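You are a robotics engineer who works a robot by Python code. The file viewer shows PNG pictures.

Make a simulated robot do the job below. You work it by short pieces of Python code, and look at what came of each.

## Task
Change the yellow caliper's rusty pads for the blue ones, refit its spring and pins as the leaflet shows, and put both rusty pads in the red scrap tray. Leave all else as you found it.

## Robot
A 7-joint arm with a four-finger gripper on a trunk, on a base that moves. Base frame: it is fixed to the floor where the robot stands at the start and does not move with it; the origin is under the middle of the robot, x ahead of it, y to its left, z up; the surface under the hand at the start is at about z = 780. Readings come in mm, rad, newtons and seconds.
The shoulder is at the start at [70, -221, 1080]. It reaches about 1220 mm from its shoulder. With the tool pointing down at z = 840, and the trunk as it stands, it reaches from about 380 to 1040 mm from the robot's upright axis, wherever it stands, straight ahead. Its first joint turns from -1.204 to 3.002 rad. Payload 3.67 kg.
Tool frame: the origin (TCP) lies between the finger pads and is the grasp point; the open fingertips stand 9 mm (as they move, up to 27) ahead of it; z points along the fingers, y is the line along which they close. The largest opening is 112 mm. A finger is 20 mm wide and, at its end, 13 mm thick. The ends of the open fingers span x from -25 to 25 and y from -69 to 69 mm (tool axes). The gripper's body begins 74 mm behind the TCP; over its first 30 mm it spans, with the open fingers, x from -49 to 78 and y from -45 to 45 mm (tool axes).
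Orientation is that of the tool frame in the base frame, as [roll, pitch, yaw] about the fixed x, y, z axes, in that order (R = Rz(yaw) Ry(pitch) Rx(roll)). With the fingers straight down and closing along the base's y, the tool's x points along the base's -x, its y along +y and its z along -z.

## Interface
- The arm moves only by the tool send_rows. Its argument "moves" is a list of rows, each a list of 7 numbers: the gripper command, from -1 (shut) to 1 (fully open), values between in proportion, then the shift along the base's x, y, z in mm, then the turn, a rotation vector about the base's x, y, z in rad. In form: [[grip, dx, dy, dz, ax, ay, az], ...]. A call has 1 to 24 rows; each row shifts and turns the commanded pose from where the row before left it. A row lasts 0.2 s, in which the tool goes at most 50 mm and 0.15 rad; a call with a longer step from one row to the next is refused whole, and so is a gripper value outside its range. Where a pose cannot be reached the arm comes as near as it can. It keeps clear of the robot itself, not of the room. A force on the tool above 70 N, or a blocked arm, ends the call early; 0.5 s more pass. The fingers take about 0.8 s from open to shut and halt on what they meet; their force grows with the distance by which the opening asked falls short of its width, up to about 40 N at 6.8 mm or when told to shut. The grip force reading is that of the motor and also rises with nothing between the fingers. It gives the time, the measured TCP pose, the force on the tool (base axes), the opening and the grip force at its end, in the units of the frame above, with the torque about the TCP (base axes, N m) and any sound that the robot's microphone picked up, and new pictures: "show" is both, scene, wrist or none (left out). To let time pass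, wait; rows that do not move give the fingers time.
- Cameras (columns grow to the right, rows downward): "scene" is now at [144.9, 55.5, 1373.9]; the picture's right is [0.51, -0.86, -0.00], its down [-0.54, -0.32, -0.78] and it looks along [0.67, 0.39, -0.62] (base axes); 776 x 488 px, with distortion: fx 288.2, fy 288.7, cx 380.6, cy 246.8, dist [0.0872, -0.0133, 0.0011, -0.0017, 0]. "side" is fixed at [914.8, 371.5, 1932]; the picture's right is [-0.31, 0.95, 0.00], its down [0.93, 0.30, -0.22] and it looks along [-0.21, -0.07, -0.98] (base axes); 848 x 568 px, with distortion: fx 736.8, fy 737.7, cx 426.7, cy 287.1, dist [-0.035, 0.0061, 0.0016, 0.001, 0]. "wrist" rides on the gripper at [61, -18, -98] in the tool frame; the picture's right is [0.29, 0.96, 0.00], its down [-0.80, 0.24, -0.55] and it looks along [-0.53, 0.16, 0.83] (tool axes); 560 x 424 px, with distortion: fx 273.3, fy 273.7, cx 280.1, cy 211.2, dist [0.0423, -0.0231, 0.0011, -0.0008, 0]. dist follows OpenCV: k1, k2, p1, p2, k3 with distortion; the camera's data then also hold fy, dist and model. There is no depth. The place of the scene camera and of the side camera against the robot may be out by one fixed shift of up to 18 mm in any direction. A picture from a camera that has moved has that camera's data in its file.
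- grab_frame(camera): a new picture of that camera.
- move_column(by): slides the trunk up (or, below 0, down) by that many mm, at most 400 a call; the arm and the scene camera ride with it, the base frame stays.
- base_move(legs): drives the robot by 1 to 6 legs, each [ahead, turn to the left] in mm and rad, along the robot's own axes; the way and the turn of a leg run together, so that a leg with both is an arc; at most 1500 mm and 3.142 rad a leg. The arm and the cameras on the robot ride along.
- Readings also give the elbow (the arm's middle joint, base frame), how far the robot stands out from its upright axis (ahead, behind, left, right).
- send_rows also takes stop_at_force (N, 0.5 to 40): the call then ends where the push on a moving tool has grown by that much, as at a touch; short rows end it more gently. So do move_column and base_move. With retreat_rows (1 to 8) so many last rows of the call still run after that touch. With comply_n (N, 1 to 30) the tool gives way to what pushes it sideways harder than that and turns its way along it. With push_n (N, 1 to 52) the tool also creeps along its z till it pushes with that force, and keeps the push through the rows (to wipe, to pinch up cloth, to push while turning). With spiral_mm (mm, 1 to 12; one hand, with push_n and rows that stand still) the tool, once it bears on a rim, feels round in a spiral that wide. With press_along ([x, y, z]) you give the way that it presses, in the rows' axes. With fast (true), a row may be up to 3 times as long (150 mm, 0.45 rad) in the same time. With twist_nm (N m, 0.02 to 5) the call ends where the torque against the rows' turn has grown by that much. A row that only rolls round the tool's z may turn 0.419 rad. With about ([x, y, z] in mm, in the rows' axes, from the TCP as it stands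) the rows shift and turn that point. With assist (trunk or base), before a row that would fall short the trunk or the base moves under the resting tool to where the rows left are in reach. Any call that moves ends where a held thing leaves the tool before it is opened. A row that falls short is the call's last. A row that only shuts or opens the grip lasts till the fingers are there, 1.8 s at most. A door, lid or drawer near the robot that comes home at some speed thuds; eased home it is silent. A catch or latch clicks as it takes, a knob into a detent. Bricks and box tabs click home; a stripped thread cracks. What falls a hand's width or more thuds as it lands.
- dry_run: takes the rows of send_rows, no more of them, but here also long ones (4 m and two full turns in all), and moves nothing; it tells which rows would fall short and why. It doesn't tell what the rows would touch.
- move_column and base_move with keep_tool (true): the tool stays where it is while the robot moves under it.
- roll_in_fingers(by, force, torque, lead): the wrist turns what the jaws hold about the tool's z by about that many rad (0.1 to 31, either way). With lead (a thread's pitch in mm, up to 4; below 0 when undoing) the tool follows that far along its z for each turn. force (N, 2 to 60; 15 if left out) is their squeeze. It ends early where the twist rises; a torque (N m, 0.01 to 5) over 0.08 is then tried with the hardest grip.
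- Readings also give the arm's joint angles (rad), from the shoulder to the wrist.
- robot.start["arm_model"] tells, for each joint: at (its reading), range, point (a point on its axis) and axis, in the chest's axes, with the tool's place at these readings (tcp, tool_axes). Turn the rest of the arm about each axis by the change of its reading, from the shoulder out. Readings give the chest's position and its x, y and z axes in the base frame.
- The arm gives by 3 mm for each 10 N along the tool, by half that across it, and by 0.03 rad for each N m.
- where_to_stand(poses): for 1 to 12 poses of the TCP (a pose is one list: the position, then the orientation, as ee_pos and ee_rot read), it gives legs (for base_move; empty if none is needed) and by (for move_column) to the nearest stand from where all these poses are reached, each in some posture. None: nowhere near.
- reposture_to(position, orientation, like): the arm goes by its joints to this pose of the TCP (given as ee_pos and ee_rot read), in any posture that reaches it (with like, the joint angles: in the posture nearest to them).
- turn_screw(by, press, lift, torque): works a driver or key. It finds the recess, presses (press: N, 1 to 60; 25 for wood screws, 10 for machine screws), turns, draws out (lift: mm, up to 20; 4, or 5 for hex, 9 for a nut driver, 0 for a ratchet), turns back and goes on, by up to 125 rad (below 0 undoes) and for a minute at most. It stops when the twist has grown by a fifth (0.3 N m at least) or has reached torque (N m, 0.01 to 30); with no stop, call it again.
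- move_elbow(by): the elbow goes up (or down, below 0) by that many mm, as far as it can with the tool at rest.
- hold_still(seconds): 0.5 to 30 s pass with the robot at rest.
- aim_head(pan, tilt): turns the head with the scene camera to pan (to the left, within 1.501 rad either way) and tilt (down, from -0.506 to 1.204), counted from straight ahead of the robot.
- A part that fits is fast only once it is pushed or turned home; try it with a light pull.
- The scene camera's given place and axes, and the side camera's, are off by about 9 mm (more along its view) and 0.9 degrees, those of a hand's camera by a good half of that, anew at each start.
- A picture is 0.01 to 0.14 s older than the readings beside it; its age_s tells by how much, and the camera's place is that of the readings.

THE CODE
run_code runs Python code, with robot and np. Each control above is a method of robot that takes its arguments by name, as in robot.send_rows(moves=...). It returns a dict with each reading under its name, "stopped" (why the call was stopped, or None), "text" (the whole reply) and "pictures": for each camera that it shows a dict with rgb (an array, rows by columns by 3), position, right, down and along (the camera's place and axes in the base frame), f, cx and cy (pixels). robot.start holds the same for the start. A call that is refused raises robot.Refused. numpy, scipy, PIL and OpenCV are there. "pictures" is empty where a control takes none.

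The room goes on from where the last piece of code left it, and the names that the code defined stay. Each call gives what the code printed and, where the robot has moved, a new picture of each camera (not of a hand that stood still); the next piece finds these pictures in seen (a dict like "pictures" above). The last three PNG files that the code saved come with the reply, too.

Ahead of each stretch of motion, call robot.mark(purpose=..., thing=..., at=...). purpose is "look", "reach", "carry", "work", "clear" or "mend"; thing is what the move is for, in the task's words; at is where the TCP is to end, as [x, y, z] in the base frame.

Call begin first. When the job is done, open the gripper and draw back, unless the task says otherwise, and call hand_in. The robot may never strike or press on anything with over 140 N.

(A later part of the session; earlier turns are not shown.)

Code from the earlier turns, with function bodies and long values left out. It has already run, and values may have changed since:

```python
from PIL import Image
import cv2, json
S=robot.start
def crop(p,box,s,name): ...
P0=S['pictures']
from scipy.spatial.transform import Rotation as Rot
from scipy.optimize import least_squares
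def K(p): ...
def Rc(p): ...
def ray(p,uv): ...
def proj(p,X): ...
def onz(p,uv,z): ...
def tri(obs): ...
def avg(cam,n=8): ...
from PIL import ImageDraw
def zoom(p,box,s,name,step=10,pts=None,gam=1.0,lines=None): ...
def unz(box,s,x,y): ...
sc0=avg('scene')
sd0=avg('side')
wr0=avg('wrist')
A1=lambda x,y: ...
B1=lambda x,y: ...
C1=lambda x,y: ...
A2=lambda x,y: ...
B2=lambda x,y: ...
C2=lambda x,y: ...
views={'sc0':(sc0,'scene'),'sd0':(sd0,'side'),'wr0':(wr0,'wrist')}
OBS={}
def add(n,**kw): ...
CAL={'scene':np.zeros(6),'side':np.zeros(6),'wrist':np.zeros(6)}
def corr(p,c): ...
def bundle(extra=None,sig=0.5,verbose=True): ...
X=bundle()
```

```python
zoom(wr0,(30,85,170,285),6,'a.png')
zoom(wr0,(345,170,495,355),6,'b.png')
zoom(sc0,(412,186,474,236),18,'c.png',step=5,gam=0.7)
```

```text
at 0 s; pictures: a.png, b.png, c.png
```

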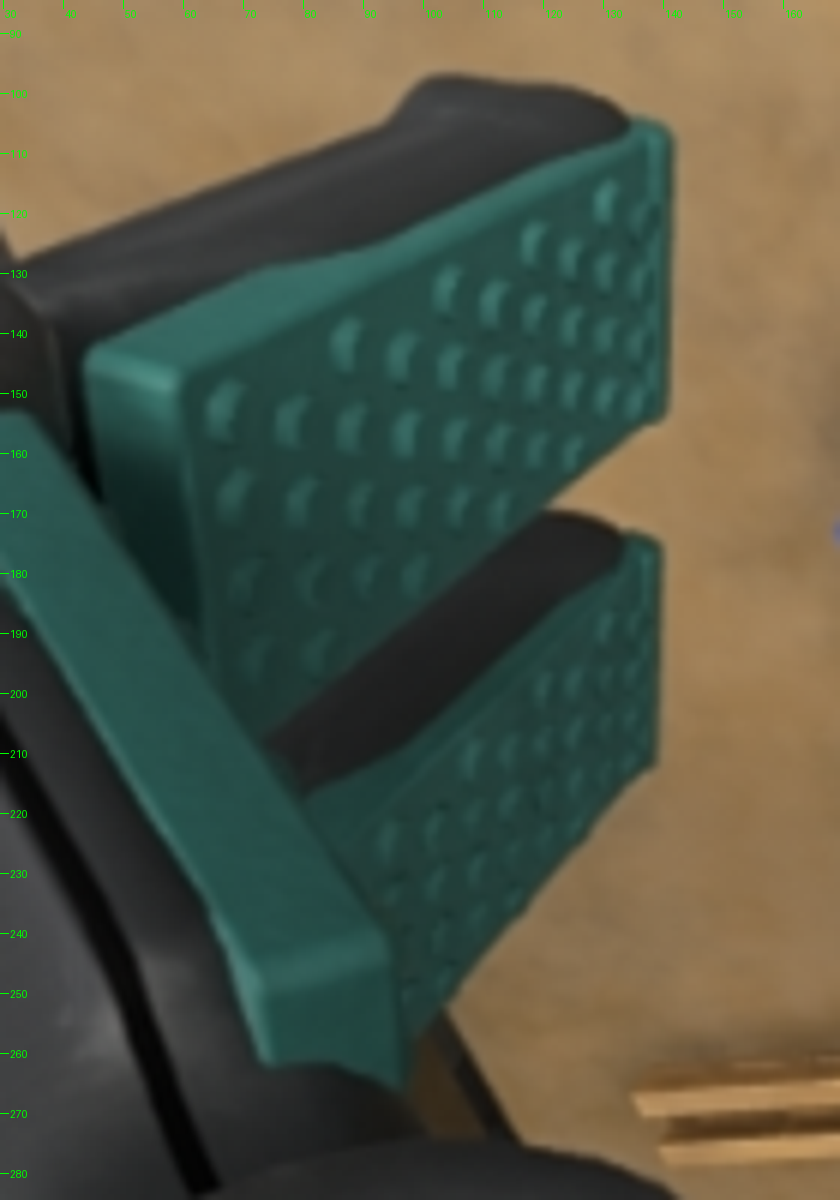

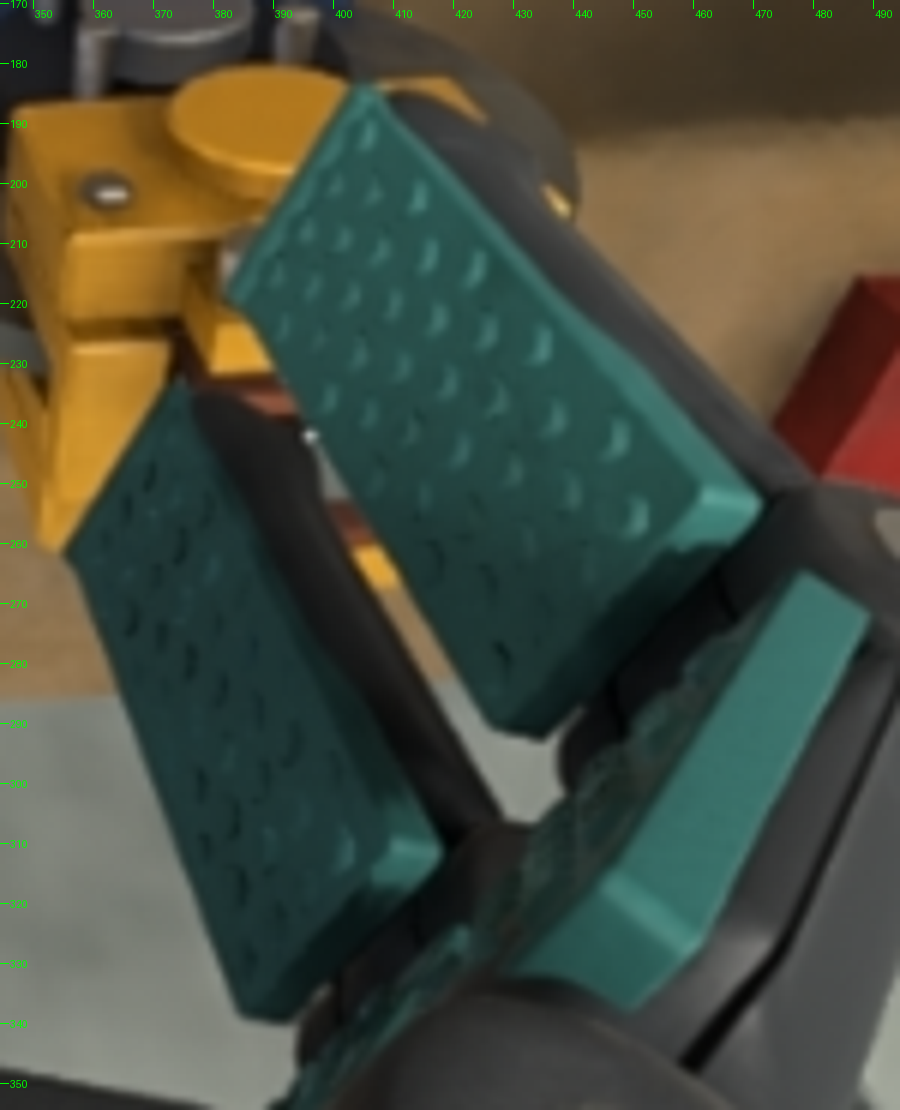

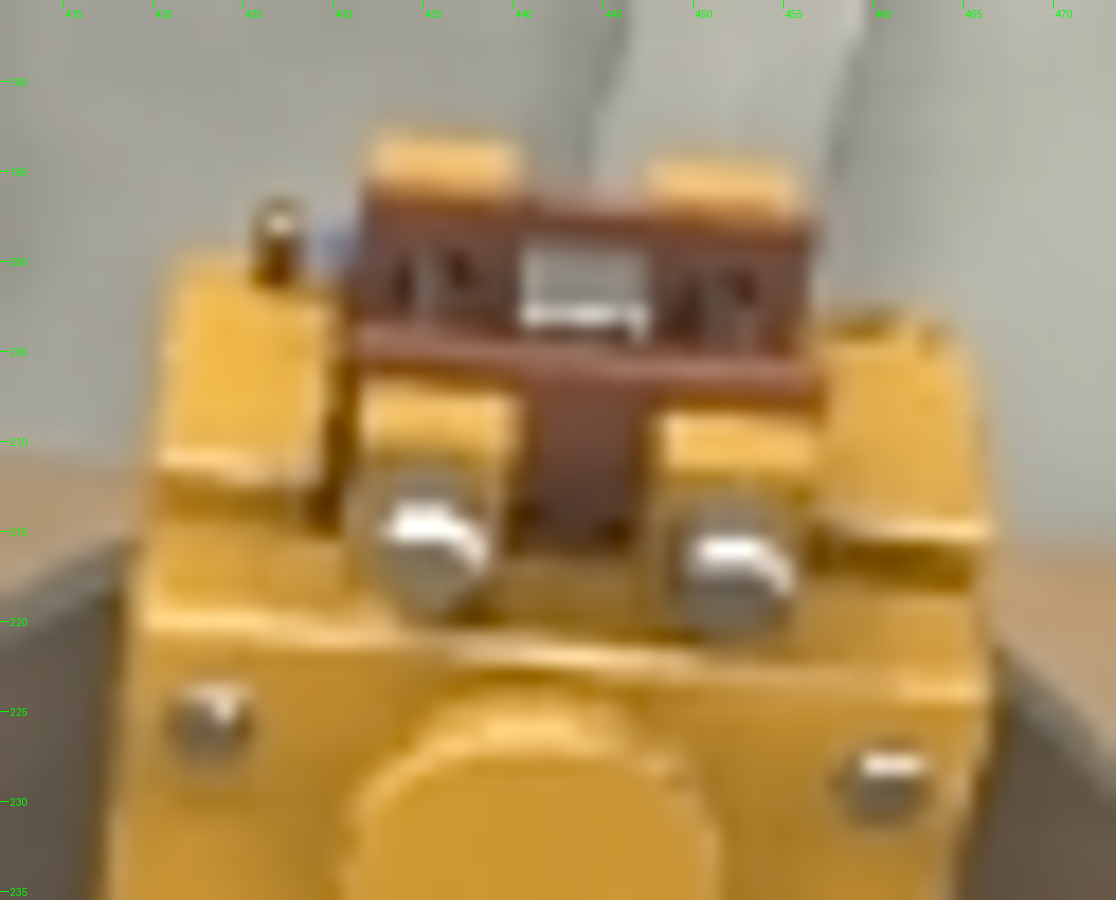

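```python
def pose(r): return np.array(r['ee_pos'],float),Rot.from_euler('xyz',r['ee_rot']).as_matrix()
def onplane(p,uv,p0,n):
    o,d=ray(p,uv); return o+d*((np.array(p0)-o)@n)/(d@n)
p0,R0=pose(S)
print('cam in tool',R0.T@(wr0['position']-p0), (Rc(wr0)@R0))
for box,yy,pts in [((30,85),-56,[(672,128),(668,418),(663,540),(657,766),(180,385),(412,1040)]),((345,170),56,[(358,80),(224,298),(180,382),(63,552),(700,500),(490,730),(390,850),(245,1015)])]:
    for q in pts:
        Xw=onplane(wr0,unz(box,6,*q),p0+R0[:,1]*yy,R0[:,1]); print(q,R0.T@(Xw-p0))
TH=np.radians(21.15); O=np.array([722.4,229.4,0])
def setframe(th,o):
    global TH,O,U,V,Z,RW
    TH=th;O=np.array(o,float);U=np.array([np.cos(th),np.sin(th),0]);V=np.array([-np.sin(th),np.cos(th),0]);Z=np.array([0,0,1.]);RW=np.c_[U,V,Z]
setframe(TH,O)
W=lambda u,v,z:O+RW@np.array([u,v,z],float)
L=lambda X:(np.array(X,float)-O)@RW
for n in X: print(n,L(X[n]).round(1))
sc=corr(sc0,'scene'); sd=corr(sd0,'side')
A3=lambda x,y:unz((412,186),18,x,y)
for n,a,b in [('knobFL',(522,312),(556,306)),('knobFR',(648,320),(475,309)),('knobBL',(524,240),(559,404)),('knobBR',(645,248),(477,407)),('padF_L',(355,340),(677,245)),('padF_R',(825,380),(354,261)),('padB_L',(365,192),(683,458)),('padB_R',(818,222),(360,472)),('headL top end',(428,522),(610,82)),('headR top end',(732,552),(413,89)),('bridge FL',(160,462),(805,254)),('bridge FR',(990,530),(240,280))]:
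    Xw,e=tri([(sc,A3(*a)),(sd,B1(*b))]); print(n,L(Xw).round(1),e)
for n,q,z in [('headR r',(379,125),1021),('headR l',(452,125),1021),('headL r',(575,120),1021),('headL l',(648,120),1021),('lug',(361,163),1032),('lug',(466,227),1032),('shaft',(405,370),1021),('shaft',(436,370),1021),('tip',(428,595),1021),('spring',(364,310),1017),('spring',(680,300),1017)]:
    print(n,L(onz(sd,B1(*q),z)).round(1))
for n,q,z in [('tray',(588,391),815),('tray',(723,401),815),('tray',(723,503),815),('tray',(585,492),815),('rack2',(32,471),795),('rack2',(144,495),795),('table',(17,180),780),('table',(737,147),780),('table',(795,527),780),('leaf',(461,286),780),('leaf',(458,173),780),('leaf',(721,281),780)]:
    print(n,L(onz(sd,q,z)).round(1))
print('leaf top R',L(tri([(sc,np.array((383,208.5))),(sd,np.array((468,208.)))])[0]),'L',L(tri([(sc,np.array((201,189.))),(sd,np.array((797,202.)))])[0]))
print('robot',L([0,0,0]),'shoulder',L([70,-221,1080]),'tcp',L(p0))
```

```text
cam in tool [ 62.087 -17.976 -97.531] [[ 0.29   0.957 -0.001]
 [-0.795  0.241 -0.556]
 [-0.532  0.162  0.831]]
(672, 128) [ 27.214 -56.     -0.426]
(668, 418) [  9.257 -56.     -0.271]
(663, 540) [  0.739 -56.     -0.655]
(657, 766) [-17.528 -56.     -0.79 ]
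(180, 385) [ 27.987 -56.    -41.551]
(412, 1040) [-14.508 -56.    -31.372]
(358, 80) [20.579 56.    18.011]
(224, 298) [-1.134 56.    17.617]
(180, 382) [-9.761 56.    16.487]
(63, 552) [-32.633  56.     17.927]
(700, 500) [ 20.673  56.    -30.407]
(490, 730) [  1.062  56.    -30.237]
(390, 850) [-10.419  56.    -30.612]
(245, 1015) [-29.349  56.    -30.702]
boltFL [-82.7  88.5 791.1]
boltFR [-82.5 -88.7 791.8]
calFTR [ -45.7  -51.5 1008. ]
nip [  36.    38.1 1021.3]
lugFL [ -32.1   18.  1031.9]
lugFR [ -32.1  -18.  1031.9]
lugBL [  32.1   18.1 1033.2]
lugBR [  32.   -17.9 1033.2]
holeL [  80.8 -178.3  816.2]
holeR [  80.9 -223.4  815.8]
blkFL [  61.  -154.9  816.1]
blkFR [  61.  -246.1  816.4]
blkBL [ 101.2 -155.2  815.8]
blkBR [ 101.1 -246.   816.2]
padLl [ -44.3 -195.6  858.3]
padLr [ -44.3 -254.9  858.7]
padRl [ -44.6 -286.2  858.5]
padRr [ -44.8 -345.6  858.4]
rackFL [ -71.  -185.1  794.9]
rackFR [ -71.3 -355.8  794.9]
knobFL [  -9.3    7.8 1035. ] [array([0.1, 0. ]), array([0.2, 0. ])]
knobFR [  -9.4   -7.2 1035.3] [array([-0.1, -0. ]), array([-0.2, -0. ])]
knobBL [   8.9    7.7 1035.1] [array([0.1, 0. ]), array([0.1, 0. ])]
knobBR [   8.8   -7.2 1035.3] [array([-0., -0.]), array([-0.1, -0. ])]
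padF_L [ -19.6   29.1 1034.9] [array([-0.3, -0. ]), array([-0.5,  0. ])]
padF_R [ -19.6  -28.6 1034.7] [array([-0., -0.]), array([-0., -0.])]
padB_L [  19.7   28.7 1034.3] [array([-0.2, -0. ]), array([-0.5,  0. ])]
padB_R [  19.6  -28.8 1035.1] [array([-0.2, -0. ]), array([-0.3, -0. ])]
headL top end [ -52.5   18.4 1029.9] [array([-0.1, -0. ]), array([-0.1,  0. ])]
headR top end [ -53.   -17.5 1029.7] [array([0., 0.]), array([0., 0.])]
bridge FL [ -21.9   51.7 1016.4] [array([-0.4, -0. ]), array([-0.7,  0. ])]
bridge FR [ -22.   -51.5 1016.9] [array([-0., -0.]), array([-0., -0.])]
headR r [ -49.2  -24.7 1021. ]
headR l [ -48.5  -11.3 1021. ]
headL r [ -48.3   11.4 1021. ]
headL l [ -47.6   24.8 1021. ]
lug [ -38.7  -27.2 1032. ]
lug [ -25.7   -8.4 1032. ]
shaft [  -2.4  -21.2 1021. ]
shaft [  -2.1  -15.5 1021. ]
tip [  39.7  -18.2 1021. ]
spring [ -15.1  -28.8 1017. ]
spring [ -14.1   29.3 1017. ]
tray [153.9 309.8 815. ]
tray [179.2 512.6 815. ]
tray [326.7 492.7 815. ]
tray [300.3 291.3 815. ]
rack2 [ 232.  -536.8  795. ]
rack2 [ 274.4 -364.1  795. ]
table [-244.7 -603.3  780. ]
table [-242.6  609.8  780. ]
table [370.4 611.1 780. ]
leaf [-25.3 130.1 780. ]
leaf [-217.7  136.6  780. ]
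leaf [-13.1 549.8 780. ]
leaf top R [ -67.298  130.028 1042.393] L [ -56.336  552.693 1041.036]
robot [-756.508   46.702    0.   ] shoulder [-770.963 -184.668 1080.   ] tcp [-180.238 -139.677 1202.   ]
at 0 s; pictures: none, as the robot has not moved
```

```python
AM=S['arm_model']
def fk(q,chest):
    R=np.eye(3);t=np.zeros(3);pts=[]
    for i in range(7):
        a=np.array(AM['axis'][i]);a=a/np.linalg.norm(a);c=np.array(AM['point'][i]);pts.append(R@c+t+chest)
        Ri=Rot.from_rotvec(a*(q[i]-AM['at'][i])).as_matrix(); t=t+R@(c-Ri@c); R=R@Ri
    return R@np.array(AM['tcp'])+t+chest,R@np.array(AM['tool_axes']).T,np.array(pts)
def ori(tilt=0,roll=0):
    # tilt: degrees from straight down toward +u ; roll about tool z
    Rd=np.diag([-1.,1,-1])
    return RW@Rot.from_euler('y',-np.radians(tilt)).as_matrix()@Rd@Rot.from_euler('z',np.radians(roll)).as_matrix()
print(ori(90))
def longrows(p,R,wps,g=0):
    rows=[]
    for q,Q in wps:
        rows.append([g,*(q-p),*Rot.from_matrix(Q@R.T).as_rotvec()]);p,R=q,Q
    return [[float(x) for x in r] for r in rows]
wps=[(W(-120,-18,1045),ori(90)),(W(-68,-18,1038),ori(90)),(W(-165,-18,1038),ori(90)),(W(-100,-200,1060),ori(45)),(W(96,-223,980),ori(0)),(W(96,-223,900),ori(0))]
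for n in (1,3,6):
    r=robot.dry_run(moves=longrows(p0,R0,wps[:n])); print({k:v for k,v in r.items() if k!='pictures'})
eul=lambda R:Rot.from_matrix(R).as_euler('xyz').tolist()
r=robot.where_to_stand(poses=[[*map(float,q),*eul(Q)] for q,Q in wps+[(W(240,400,870),ori(10))]]); print(r['text'])
```

```text
[[-0.    -0.361  0.933]
 [-0.     0.933  0.361]
 [-1.     0.    -0.   ]]
{'stopped': None, 'text': 'every row is in reach', 'every row is in reach': ''}
{'stopped': None, 'text': 'every row is in reach', 'every row is in reach': ''}
{'stopped': None, 'text': "would fall short: row 5, 6 (row 5: the arm would meet the robot's body; short by 153.0 mm and 0.576 rad; another posture of the arm reaches the last pose; with assist the robot looks for a place from which the rows are in reach)", 'would fall short': "row 5, 6 (row 5: the arm would meet the robot's body; short by 153.0 mm and 0.576 rad; another posture of the arm reaches the last pose; with assist the robot looks for a place from which the rows are in reach)"}
solution.py:74: UserWarning: Gimbal lock detected. Setting third angle to zero since it is not possible to uniquely determine all angles.
legs: [[0.0, 1.19], [403.9, 0.0], [0.0, -1.19]]
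by: 300.0
at 0 s; pictures: scene, wrist, side
```

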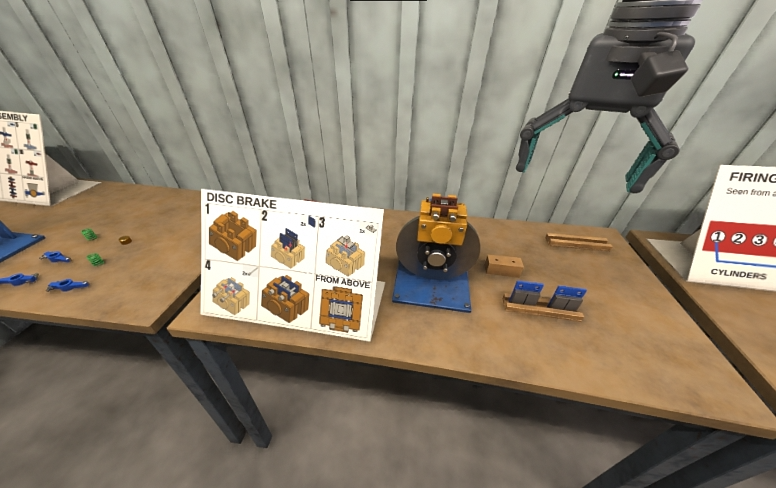

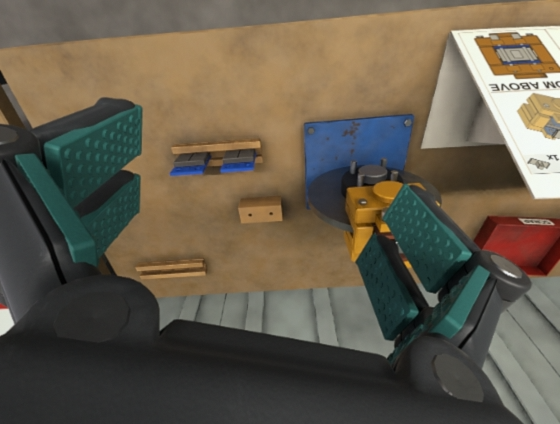

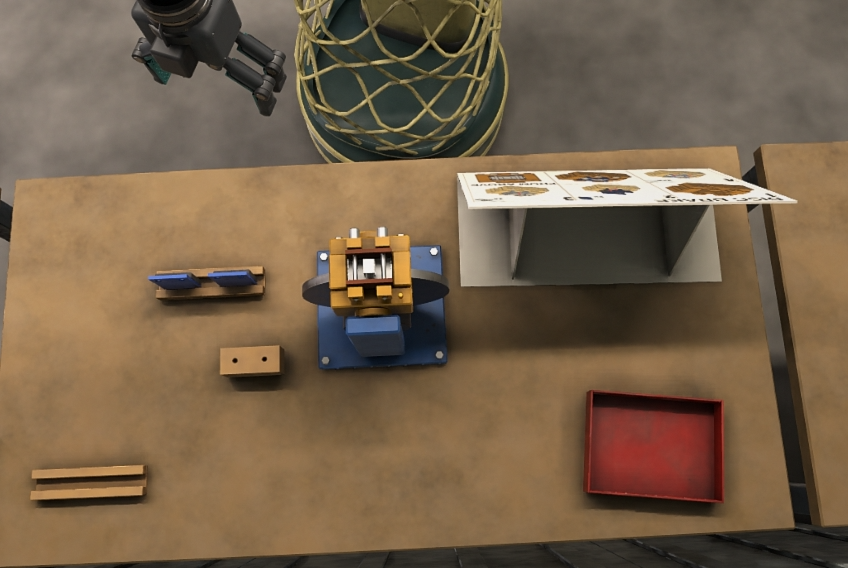

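```python
import time,warnings; warnings.filterwarnings('ignore')
def emu(stand,wps):
    u,v,h,dz=stand; b=W(u,v,0); Rb=Rot.from_euler('z',TH+np.radians(h)).as_matrix()
    w=[(Rb.T@(q-b)-[0,0,dz],Rb.T@Q) for q,Q in wps]
    try: t=robot.dry_run(moves=longrows(p0,R0,w))['text']
    except robot.Refused as e: t='REF '+str(e)
    return 'ok' if t.startswith('every row') and len(t)<25 else t[18:130]
def pinseq(roll,v,vh):
    z=1038 if roll==0 else 1008; uh=96 if roll==0 else 66
    a=[] if roll==0 else [(W(-150,0,1150),ori(30,roll/2))]
    return a+[(W(-130,v,z+10),ori(90,roll)),(W(-68,v,z),ori(90,roll)),(W(-165,v,z),ori(90,roll)),(W(-80,-170,1050),ori(45,roll)),(W(uh,vh,960),ori(0,roll)),(W(uh,vh,895),ori(0,roll)),(W(uh,vh,960),ori(0,roll)),(W(-80,-170,1050),ori(45,roll)),(W(-130,-v,z),ori(90,roll)),(W(-68,-v,z),ori(90,roll)),(W(-165,-v,z),ori(90,roll)),(W(-80,-170,1050),ori(45,roll)),(W(uh,vh+45,960),ori(0,roll)),(W(uh,vh+45,895),ori(0,roll))]
trayseq=[(W(0,0,1150),ori(0)),(W(0,0,1045),ori(0)),(W(0,0,1170),ori(0)),(W(200,300,1150),ori(25)),(W(210,390,870),ori(25))]
t=time.time()
for st in [(-756,47,-21,0),(-756,47,0,0),(-810,370,0,0),(-810,300,0,0),(-800,200,0,0),(-760,370,-20,0),(-730,370,-30,0),(-850,300,15,0),(-810,370,0,-150),(-780,250,0,-150),(-780,250,0,150)]:
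    print(st); 
    for roll in (0,179.9,-179.9): print('   ',roll,emu(st,pinseq(roll,-18,-223)))
    print('    tray',emu(st,trayseq))
print(time.time()-t)
```

```text
(-756, 47, -21, 0)
    0 row 5, 6, 7, 8, 13, 14 (row 5: the arm would meet the robot's body; short by 158.0 mm and 0.611 rad; another pos
    179.9 row 2, 3, 4, 5, 6, 7, 8, 9, 10, 11, 12, 13, 14, 15 (row 2: joint 5, 7 at its end (1 is at the shoulder); short b
    -179.9 row 6, 7, 8, 9, 14, 15 (row 6: the arm would meet the robot's body; short by 130.0 mm and 0.559 rad; another pos
    tray row 4, 5 (row 4: the arm would meet the robot's body; short by 146.0 mm and 0.175 rad; no clear posture reaches 
(-756, 47, 0, 0)
    0 row 1, 3, 4, 9, 11, 12 (row 1: joint 4 at its end (1 is at the shoulder); short by 28.0 mm and 0.244 rad; anothe
    179.9 row 2, 3, 4, 5, 6, 12, 13 (row 2: joint 1, 7 at its end (1 is at the shoulder); short by 122.0 mm and 1.658 rad;
    -179.9 row 2, 4, 5, 12, 13 (row 2: joint 4 at its end (1 is at the shoulder); short by 17.0 mm and 0.227 rad; another p
    tray ok
(-810, 370, 0, 0)
    0 row 1, 2, 3, 4, 9, 10, 11, 12 (row 1: joint 5 at its end (1 is at the shoulder); short by 58.0 mm and 0.192 rad;
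    179.9 row 2, 3, 4, 5, 6, 7, 8, 9, 10, 11, 12, 13, 14, 15 (row 2: joint 3, 7 at its end (1 is at the shoulder); short b
    -179.9 row 2, 3, 4, 5, 10, 11, 12, 13 (row 2: joint 5 at its end (1 is at the shoulder); short by 32.0 mm and 0.436 rad
    tray ok
(-810, 300, 0, 0)
    0 row 1, 2, 3, 4, 9, 10, 11, 12 (row 1: joint 4, 5 at its end (1 is at the shoulder); short by 54.0 mm and 0.209 r
    179.9 row 2, 3, 4, 5, 6, 7, 8, 9, 10, 11, 12, 13, 14, 15 (row 2: joint 3, 7 at its end (1 is at the shoulder); short b
    -179.9 row 2, 3, 4, 5, 10, 11, 12, 13 (row 2: joint 4, 5 at its end (1 is at the shoulder); short by 32.0 mm and 0.436 
    tray ok
(-800, 200, 0, 0)
    0 row 1, 2, 3, 4, 9, 10, 11, 12 (row 1: joint 4 at its end (1 is at the shoulder); short by 51.0 mm and 0.262 rad;
    179.9 row 2, 3, 4, 5, 6, 7, 8, 9, 10, 11, 12, 13, 14, 15 (row 2: joint 3, 7 at its end (1 is at the shoulder); short b
    -179.9 row 2, 3, 4, 5, 10, 11, 12, 13 (row 2: joint 4, 5 at its end (1 is at the shoulder); short by 22.0 mm and 0.297 
    tray ok
(-760, 370, -20, 0)
    0 row 1, 2, 3, 9, 10, 11 (row 1: joint 3, 5 at its end (1 is at the shoulder); short by 16.0 mm and 0.087 rad; ano
    179.9 ok
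    -179.9 row 2, 3, 4, 6, 7, 8, 10, 11, 12 (row 2: joint 5 at its end (1 is at the shoulder); short by 31.0 mm and 0.436 r
    tray ok
(-730, 370, -30, 0)
    0 row 9, 10, 11 (row 9: joint 3, 5 at its end (1 is at the shoulder); short by 15.0 mm and 0.07 rad; another postu
    179.9 ok
    -179.9 row 2, 3, 4, 6, 7, 8, 10, 11, 12 (row 2: joint 5 at its end (1 is at the shoulder); short by 30.0 mm and 0.401 r
    tray ok
(-850, 300, 15, 0)
    0 row 1, 2, 3, 9, 10, 11, 12 (row 1: joint 1, 4 at its end (1 is at the shoulder); short by 184.0 mm and 0.541 rad
    179.9 row 2, 3, 4, 5, 6, 7, 8, 9, 10, 11, 12, 13, 14, 15 (row 2: joint 1, 7 at its end (1 is at the shoulder); short b
    -179.9 row 2, 3, 4, 10, 11, 12, 13 (row 2: joint 4, 5 at its end (1 is at the shoulder); short by 32.0 mm and 0.419 rad
    tray ok
(-810, 370, 0, -150)
    0 ok
    179.9 row 2, 3, 4, 5, 6, 7, 8, 9, 10, 11, 12, 13, 14, 15 (row 2: joint 7 at its end (1 is at the shoulder); short by 7
    -179.9 row 6, 7, 8, 10 (row 6: joint 7 at its end (1 is at the shoulder); short by 12.0 mm and 0.052 rad; another postu
    tray ok
(-780, 250, 0, -150)
    0 row 3, 4, 9, 11, 12 (row 3: joint 4, 5 at its end (1 is at the shoulder); short by 40.0 mm and 0.0 rad; another 
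    179.9 row 2, 3, 4, 5, 6, 7, 10, 11, 12, 13 (row 2: joint 1, 7 at its end (1 is at the shoulder); short by 92.0 mm and 
    -179.9 row 2, 3, 4, 5, 10, 11, 12, 13 (row 2: joint 4 at its end (1 is at the shoulder); short by 16.0 mm and 0.209 rad
    tray ok
(-780, 250, 0, 150)
    0 row 1, 2, 3, 4, 9, 10, 11, 12 (row 1: joint 4 at its end (1 is at the shoulder); short by 146.0 mm and 0.541 rad
    179.9 ok
    -179.9 row 2, 3, 4, 5, 6 (row 2: joint 4 at its end (1 is at the shoulder); short by 58.0 mm and 0.785 rad; another pos
    tray ok
38.37526988983154
at 0 s; pictures: scene, wrist, side
```

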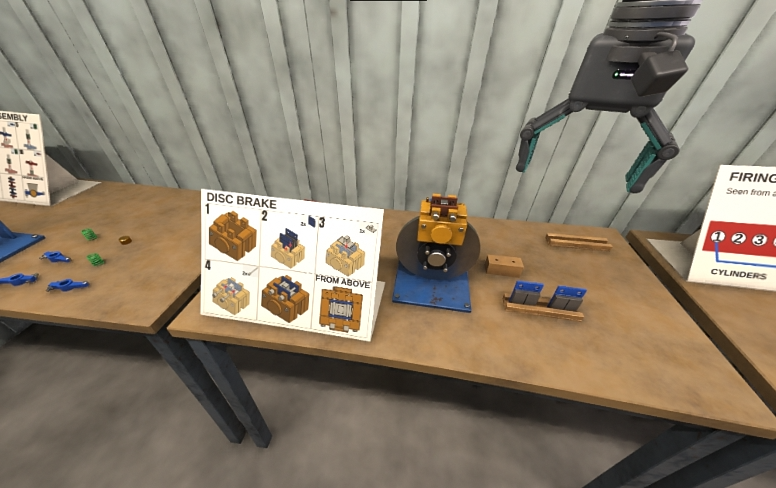

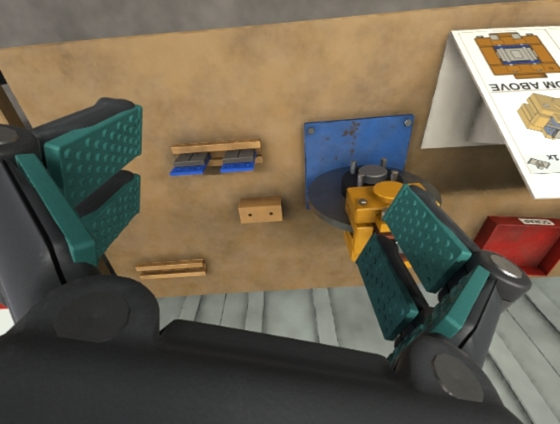

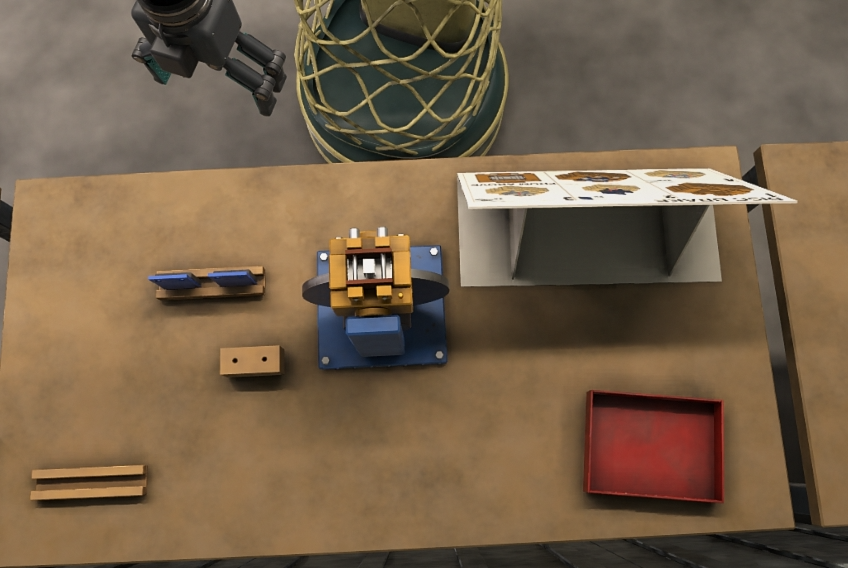

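```python
t=time.time(); res={}
for dz in (0,150):
  for h in (-20,0):
    print('dz',dz,'h',h)
    for u in (-760,-820,-880):
        line=''
        for v in (50,130,210,290,370):
            st=(u,v,h,dz); a=[emu(st,pinseq(r,-18,-223)) for r in (0,179.9)]+[emu(st,trayseq)]; res[st]=a
            line+=' %d:'%v+''.join(c if x=='ok' else '-' for c,x in zip('ABT',a))
        print('  ',u,line)
        if time.time()-t>200: break
print(time.time()-t)
```

```text
dz 0 h -20
   -760  50:--- 130:--- 210:-B- 290:-BT 370:-BT
   -820  50:--- 130:-B- 210:-B- 290:-B- 370:-BT
   -880  50:--- 130:-B- 210:-B- 290:-B- 370:---
dz 0 h 0
   -760  50:--T 130:--T 210:--T 290:--T 370:--T
   -820  50:A-- 130:--T 210:--T 290:--T 370:--T
   -880  50:AB- 130:-B- 210:-B- 290:-BT 370:--T
dz 150 h -20
   -760  50:--- 130:-B- 210:-B- 290:-BT 370:-BT
   -820  50:--- 130:-B- 210:-B- 290:-B- 370:ABT
   -880  50:--- 130:-B- 210:-B- 290:-B- 370:---
dz 150 h 0
   -760  50:--- 130:--T 210:--T 290:--T 370:--T
   -820  50:-B- 130:-BT 210:-BT 290:-BT 370:-BT
   -880  50:-B- 130:-B- 210:-B- 290:-BT 370:-BT
170.8572654724121
at 0 s; pictures: scene, wrist, side
```

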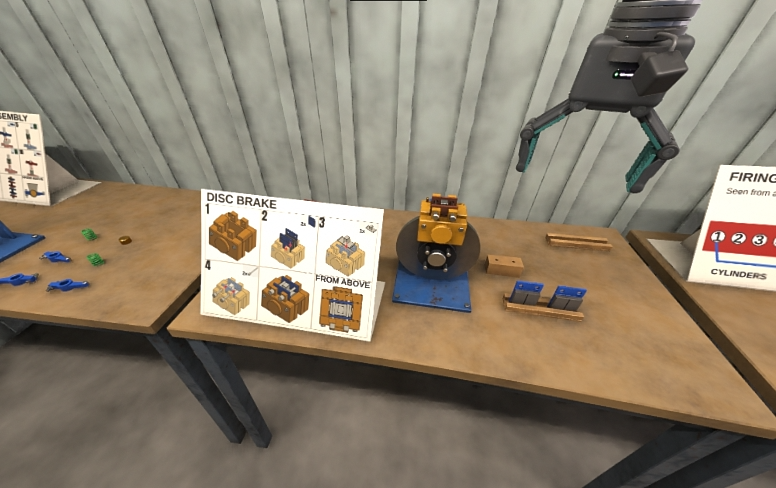

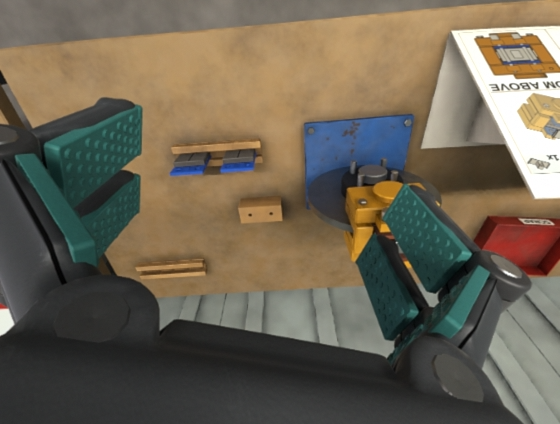

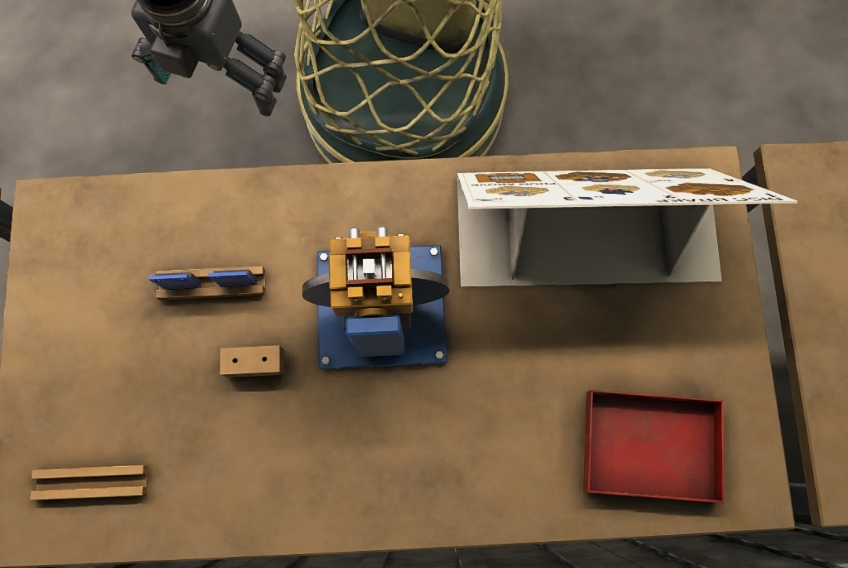

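```python
st=(-785,330,-12,100)
r2=179.9
print(emu(st,pinseq(r2,-18,-223)))
rest=[(W(-150,0,1150),ori(30,90)),(W(0,0,1100),ori(27,r2)),(W(0,0,1050),ori(27,r2)),(W(-140,-160,1050),ori(27,r2)),(W(-140,-160,820),ori(27,r2)),(W(0,0,1100),ori(0,r2)),(W(0,0,1170),ori(0,r2)),(W(200,300,1150),ori(25,r2)),(W(210,390,870),ori(25,r2)),(W(200,300,1150),ori(25,r2)),(W(-60,-225,1100),ori(0,r2)),(W(-60,-225,870),ori(0,r2)),(W(0,0,1150),ori(0,r2)),(W(-30,-316,900),ori(0,0)),(W(0,0,1150),ori(0,r2))]
print(emu(st,rest))
def ik(p,R,q0,chest,w=1):
    lo=np.array(AM['range'])[:,0];hi=np.array(AM['range'])[:,1]
    def f(q):
        a,b,_=fk(q,chest); return np.r_[(a-p),300*Rot.from_matrix(b@R.T).as_rotvec(),w*(q-q0)]
    s=least_squares(f,np.clip(q0,lo+1e-4,hi-1e-4),bounds=(lo,hi)); return s.x,np.linalg.norm(s.fun[:6])
def track(stand,wps):
    u,v,h,dz=stand; b=W(u,v,0); Rb=Rot.from_euler('z',TH+np.radians(h)).as_matrix(); ch=np.array([0,0,1079.+dz])
    q=np.array(S['joint angles']); p,R=p0+[0,0,dz],R0
    for P,Q in wps:
        P1,Q1=Rb.T@(P-b),Rb.T@Q; rv=Rot.from_matrix(Q1@R.T).as_rotvec()
        for s in np.linspace(0,1,7)[1:]: q,e=ik(p+(P1-p)*s,Rot.from_rotvec(rv*s).as_matrix()@R,q,ch)
        p,R=P1,Q1; pts=fk(q,ch)[2]
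        print(L(P).round(),q.round(2),round(e,1),'elb',L(Rb@pts[3]+b).round(),'wr',L(Rb@pts[5]+b).round())
track(st,pinseq(r2,-18,-223)[:7]); print(); track(st,rest)
lines=[proj(sc,[W(st[0]+320*np.cos(a),st[1]+320*np.sin(a),0) for a in np.linspace(0,6.283,40)])]
zoom(sc0,(0,0,776,488),1.5,'a.png',step=100,lines=lines)
```

```text
ok
o far
[-150.   -0. 1150.] [ 2.89  0.02  0.03  2.16  0.3  -0.23  1.1 ] 0.0 elb [-605.   55. 1674.] wr [-261.   -0. 1342.]
[-130.  -18. 1018.] [ 1.9   1.01  0.77  2.34 -0.47  1.17  2.1 ] 0.0 elb [-568. -380. 1250.] wr [-352.  -18. 1018.]
[ -68.  -18. 1008.] [ 1.87  0.92  0.81  2.21 -0.45  1.13  2.15] 0.0 elb [-525. -359. 1253.] wr [-290.  -18. 1008.]
[-165.  -18. 1008.] [ 1.88  1.06  0.74  2.41 -0.52  1.2   2.08] 0.0 elb [-589. -389. 1239.] wr [-386.  -18. 1008.]
[ -80. -170. 1050.] [2.62 0.63 0.12 2.03 0.8  0.21 1.64] 0.0 elb [-587. -247. 1528.] wr [-237. -170. 1207.]
[  66. -223.  960.] [ 2.04 -0.09 -0.5   1.11  0.56 -1.07  2.48] 0.0 elb [-289.   30. 1385.] wr [  66. -223. 1181.]
[  66. -223.  895.] [ 1.97 -0.08 -0.48  1.1   0.57 -1.    2.47] 0.0 elb [-276.   23. 1350.] wr [  66. -223. 1117.]

[-150.   -0. 1150.] [ 2.89  0.02  0.03  2.16  0.3  -0.23  1.1 ] 0.0 elb [-605.   55. 1674.] wr [-261.   -0. 1342.]
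[   0.    0. 1100.] [ 2.58 -0.29 -0.18  1.8   0.94 -0.5   2.23] 0.0 elb [-444.  176. 1585.] wr [-101.    0. 1297.]
[   0.    0. 1050.] [ 2.53 -0.24 -0.13  1.82  0.98 -0.39  2.17] 0.0 elb [-423.  150. 1571.] wr [-101.    0. 1247.]
[-140. -160. 1050.] [ 2.66  0.11 -0.23  2.04  0.89 -0.28  1.86] 0.0 elb [-511.  -20. 1620.] wr [-241. -160. 1247.]
[-140. -160.  820.] [2.27 0.56 0.11 2.   0.71 0.23 1.74] 0.0 elb [-465. -244. 1435.] wr [-241. -160. 1017.]
[   0.    0. 1100.] [2.29 0.41 0.68 1.5  2.32 1.19 0.42] 0.0 elb [-425. -162. 1479.] wr [  -0.    0. 1321.]
[   0.    0. 1170.] [2.35 0.4  0.71 1.45 2.36 1.29 0.39] 0.0 elb [-442. -156. 1501.] wr [  -0.    0. 1391.]
[ 200.  300. 1150.] [ 2.16 -0.1   0.78  1.02  2.27  0.95  0.64] 0.0 elb [-313.   81. 1442.] wr [ 106.  300. 1351.]
[210. 390. 870.] [ 1.84 -0.3   0.63  0.9   2.17  0.72  0.82] 0.0 elb [-256.  169. 1280.] wr [ 116.  390. 1071.]
[ 200.  300. 1150.] [ 2.15 -0.1   0.78  1.02  2.27  0.95  0.64] 0.0 elb [-313.   81. 1441.] wr [ 106.  300. 1351.]
[ -60. -225. 1100.] [2.37 0.68 0.54 1.49 2.24 1.24 0.16] 0.0 elb [-520. -271. 1455.] wr [ -60. -225. 1321.]
[ -60. -225.  870.] [2.09 0.66 0.49 1.51 2.14 0.93 0.22] 0.0 elb [-455. -280. 1361.] wr [ -60. -225. 1092.]
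[   0.    0. 1150.] [2.34 0.4  0.69 1.47 2.36 1.25 0.4 ] 0.0 elb [-438. -156. 1498.] wr [  -0.    0. 1371.]
[ -30. -316.  900.] [ 1.78  0.88  1.09  1.29  1.79  1.31 -3.  ] 0.0 elb [-496. -345. 1237.] wr [ -30. -316. 1122.]
[   0.    0. 1150.] [2.23 0.5  0.91 1.47 2.18 1.37 0.5 ] 0.0 elb [-431. -200. 1448.] wr [  -0.    0. 1372.]
at 0 s; pictures: scene, wrist, side, a.png
```

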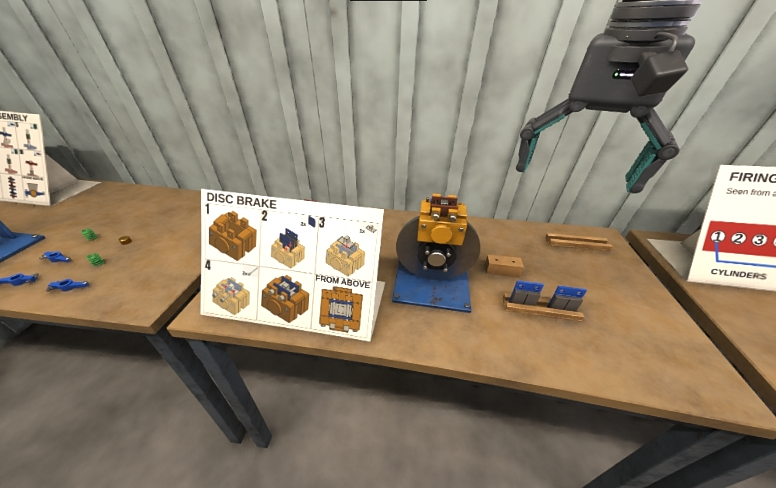

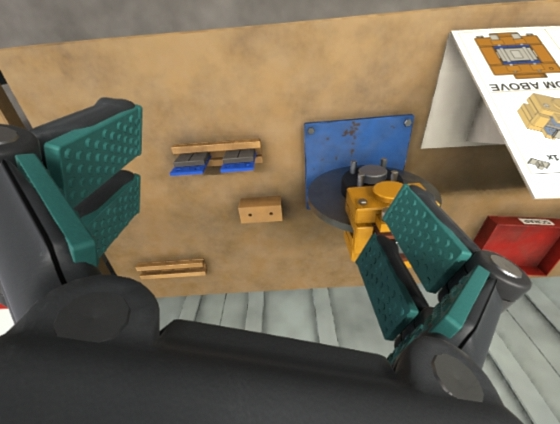

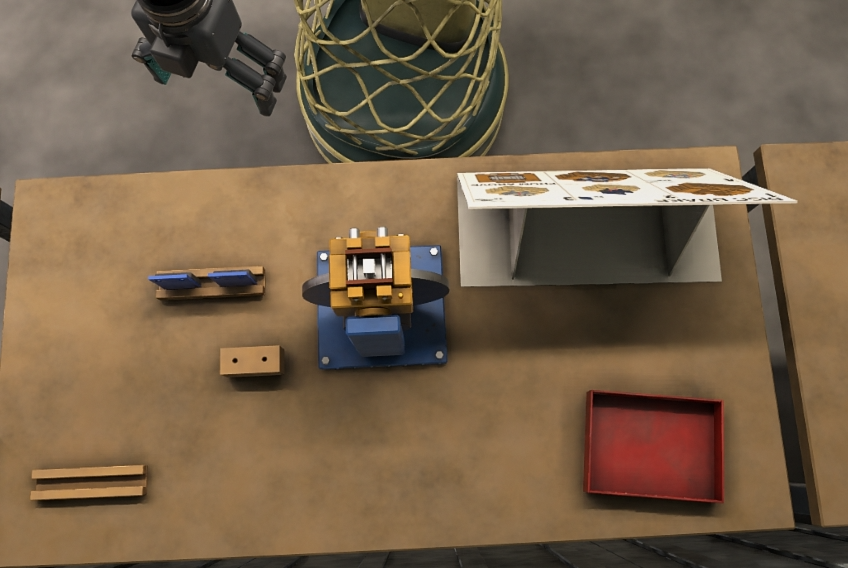

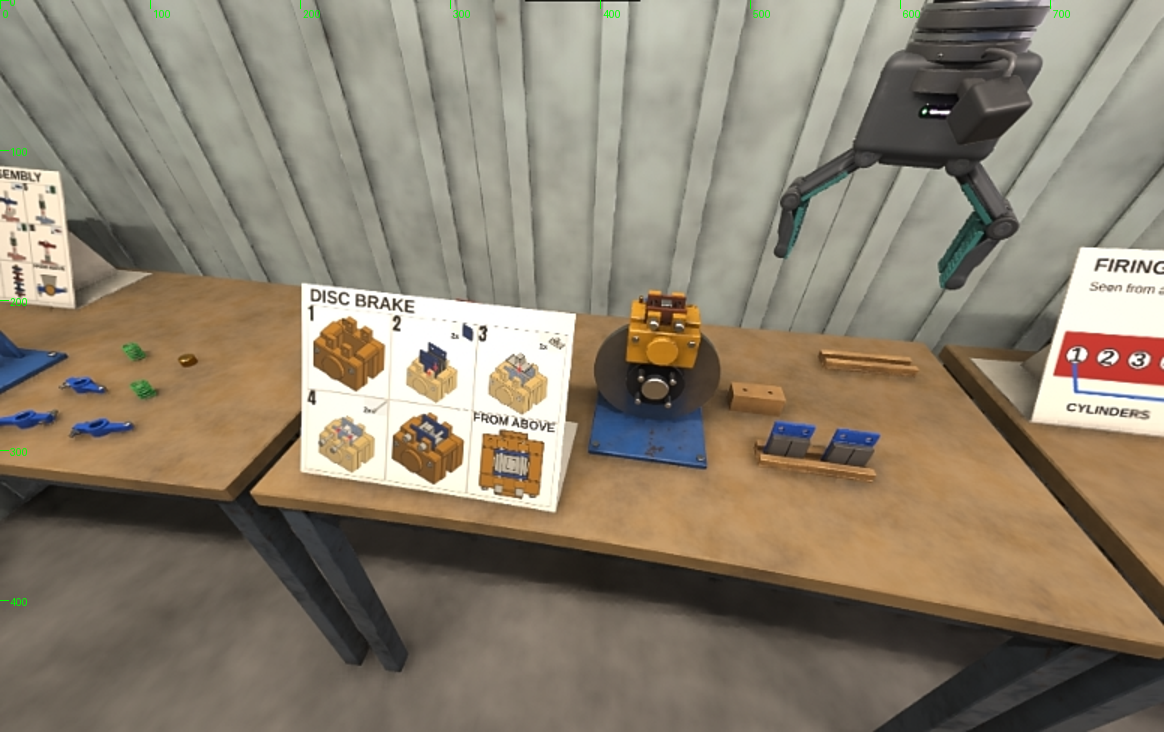

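```python
FIX={}
def addtool(n,pp,RR,t,**kw):
    add(n,**kw); FIX[n]=pp+RR@np.array(t,float)
a6=lambda x,y:unz((30,85),6,x,y); b6=lambda x,y:unz((345,170),6,x,y); s5=lambda x,y:unz((500,0),5,x,y)
addtool('f1',p0,R0,(25,-56,9),wr0=a6(673,124),sc0=s5(638,958))
addtool('f2',p0,R0,(5,-56,9),wr0=a6(668,418))
addtool('f3',p0,R0,(-5,-56,9),wr0=a6(663,538))
addtool('f4',p0,R0,(-25,-56,9),wr0=a6(657,766),sc0=s5(627,878),sd0=unz((100,0),6,393,508))
addtool('f5',p0,R0,(25,56,9),wr0=b6(358,80),sc0=s5(121,862))
addtool('f6',p0,R0,(5,56,9),wr0=b6(224,298))
addtool('f7',p0,R0,(-5,56,9),wr0=b6(178,382))
addtool('f8',p0,R0,(-25,56,9),wr0=b6(63,552))
def extra(X,C):
    r=[]
    for n,t in FIX.items(): r+=list((X[n]-t)/0.7)
    for a,b in [('lugFL','lugBL'),('lugFR','lugBR'),('boltFL','boltFR'),('padLl','padRr')]: r.append((X[a][2]-X[b][2])/0.3)
    return r
def bundle(extra=extra,sig=0.5,verbose=True):
    names=[n for n in OBS if len(OBS[n])>=2 or n in FIX]; cams=list(CAL)
    X0=[FIX[n] if n in FIX else tri([(corr(*views[v]),uv) for v,uv in OBS[n].items()])[0] for n in names]
    x0=np.concatenate([CAL[c] for c in cams]+X0); nc=6*len(cams)
    byv={v:[(i,OBS[n][v]) for i,n in enumerate(names) if v in OBS[n]] for v in views}
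    def f(x):
        C={c:x[6*i:6*i+6] for i,c in enumerate(cams)}; X=x[nc:].reshape(-1,3); r=[]
        for c in cams:
            k=0.55 if c=='wrist' else 1
            r+= [C[c][:3]/(3 if c=='wrist' else 9),C[c][3:]/(0.009*k)]
        for v,Lv in byv.items():
            if not Lv: continue
            q=corr(views[v][0],C[views[v][1]])
            r.append(((proj(q,X[[i for i,_ in Lv]])-np.array([u for _,u in Lv]))/sig).ravel())
        if extra: r.append(np.array(extra(dict(zip(names,X)),C)))
        return np.concatenate(r)
    s=least_squares(f,x0,x_scale='jac',loss='soft_l1',f_scale=2,max_nfev=40)
    for i,c in enumerate(cams): CAL[c]=s.x[6*i:6*i+6]
    X=dict(zip(names,s.x[nc:].reshape(-1,3)))
    if verbose:
        for c in cams: print(c,CAL[c][:3],CAL[c][3:]*1000)
        for n in names: print(n,L(X[n]).round(1),{v:tuple(np.round(proj(corr(*views[v]),X[n])[0]-uv,1).tolist()) for v,uv in OBS[n].items()},(X[n]-FIX[n]).round(1) if n in FIX else '')
    return X
X=bundle()
st=(-770,340,-21,0)
print(emu(st,pinseq(r2,-18,-223)))
print(emu(st,rest[:10]))
print(emu(st,[rest[0]]+rest[10:]))
```

```text
scene [-7.476 -0.834 15.242] [ 1.679 -2.889  5.473]
side [2.91  2.669 7.036] [-5.782  0.304  3.296]
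wrist [ 3.825  0.554 -1.75 ] [ 0.747 -5.714 -0.958]
boltFL [-83.9  92.5 798.2] {'sc0': (0.1, 0.2), 'sd0': (-0.0, -0.1), 'wr0': (0.1, 0.3)} 
boltFR [-83.5 -82.7 798.2] {'sc0': (-0.2, -0.0), 'sd0': (-0.1, 0.1), 'wr0': (-0.1, -0.1)} 
calFTR [ -46.5  -46.2 1011.4] {'sc0': (0.2, -0.0), 'sd0': (-0.0, 0.1), 'wr0': (0.1, -0.1)} 
nip [  34.3   42.6 1024.4] {'sc0': (0.1, 0.0), 'sd0': (0.1, -0.0)} 
lugFL [ -33.1   22.7 1035.6] {'sc0': (-0.1, -0.2), 'sd0': (-0.1, -0.1)} 
lugFR [ -33.   -12.9 1035.6] {'sc0': (-0.1, -0.2), 'sd0': (-0.1, -0.1)} 
lugBL [  30.4   22.7 1035.6] {'sc0': (0.0, 0.3), 'sd0': (0.0, 0.1)} 
lugBR [  30.3  -12.9 1035.6] {'sc0': (-0.1, 0.2), 'sd0': (-0.0, 0.1)} 
holeL [  78.2 -171.1  822.4] {'sc0': (0.2, 0.1), 'sd0': (0.1, 0.0), 'wr0': (0.1, 0.0)} 
holeR [  78.2 -215.7  822. ] {'sc0': (0.2, -0.1), 'sd0': (0.1, 0.1), 'wr0': (0.0, -0.1)} 
blkFL [  58.5 -148.1  822.3] {'sc0': (0.2, -0.0), 'sd0': (0.0, 0.0), 'wr0': (0.1, -0.1)} 
blkFR [  58.5 -238.2  822.6] {'sc0': (-0.0, -0.1), 'sd0': (0.1, 0.0), 'wr0': (-0.2, -0.1)} 
blkBL [  98.3 -148.3  822. ] {'sc0': (-0.4, -0.3), 'sd0': (-0.1, -0.0), 'wr0': (-0.2, -0.2)} 
blkBR [  98.2 -238.   822.4] {'sc0': (0.1, -0.2), 'sd0': (0.1, 0.1), 'wr0': (-0.0, -0.2)} 
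padLl [ -45.5 -188.5  864. ] {'sc0': (0.2, -0.2), 'sd0': (0.1, 0.1), 'wr0': (0.0, -0.2)} 
padLr [ -45.5 -247.1  864.4] {'sc0': (-0.2, 0.0), 'sd0': (-0.4, -0.0), 'wr0': (0.3, -0.1)} 
padRl [ -45.7 -277.9  864.2] {'sc0': (-0.1, -0.1), 'sd0': (0.2, 0.0), 'wr0': (-0.3, -0.0)} 
padRr [ -45.8 -336.7  864. ] {'sc0': (-0.1, -0.0), 'sd0': (-0.1, 0.0), 'wr0': (0.0, -0.1)} 
rackFL [ -72.  -178.   801.5] {'sc0': (0.0, 0.6), 'sd0': (0.0, -0.2), 'wr0': (0.1, 0.7)} 
rackFR [ -72.1 -346.6  801.7] {'sc0': (0.0, 0.3), 'sd0': (0.0, -0.1), 'wr0': (0.0, 0.4)} 
f1 [-223.9 -182.9 1193. ] {'wr0': (-0.1, 0.0), 'sc0': (-0.5, -0.1)} [-0.1 -0.1 -0. ]
f2 [-205.1 -190.1 1193. ] {'wr0': (-0.0, -0.0)} [ 0.  0. -0.]
f3 [-196.2 -193.7 1192.9] {'wr0': (0.0, 0.1)} [-0.3 -0.2 -0.1]
f4 [-177.1 -201.1 1193. ] {'wr0': (0.1, -0.0), 'sc0': (0.3, -0.1), 'sd0': (0.1, 0.0)} [ 0.2 -0.1  0. ]
f5 [-183.2  -78.6 1192.9] {'wr0': (0.1, 0.0), 'sc0': (0.2, 0.2)} [ 0.1 -0.1 -0.1]
f6 [-164.2  -85.9 1193.2] {'wr0': (0.1, -0.1)} [ 0.5 -0.1  0.2]
f7 [-155.6  -88.7 1193. ] {'wr0': (-0.1, 0.0)} [-0.4  0.5  0. ]
f8 [-136.6  -96.6 1193. ] {'wr0': (0.0, -0.0)} [ 0.1 -0.1  0. ]
ok
row 8, 9, 10 (row 8: the arm would meet the robot's body; short by 280.0 mm and 0.349 rad; another posture of th
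ok
at 0 s; pictures: scene, wrist, side
```

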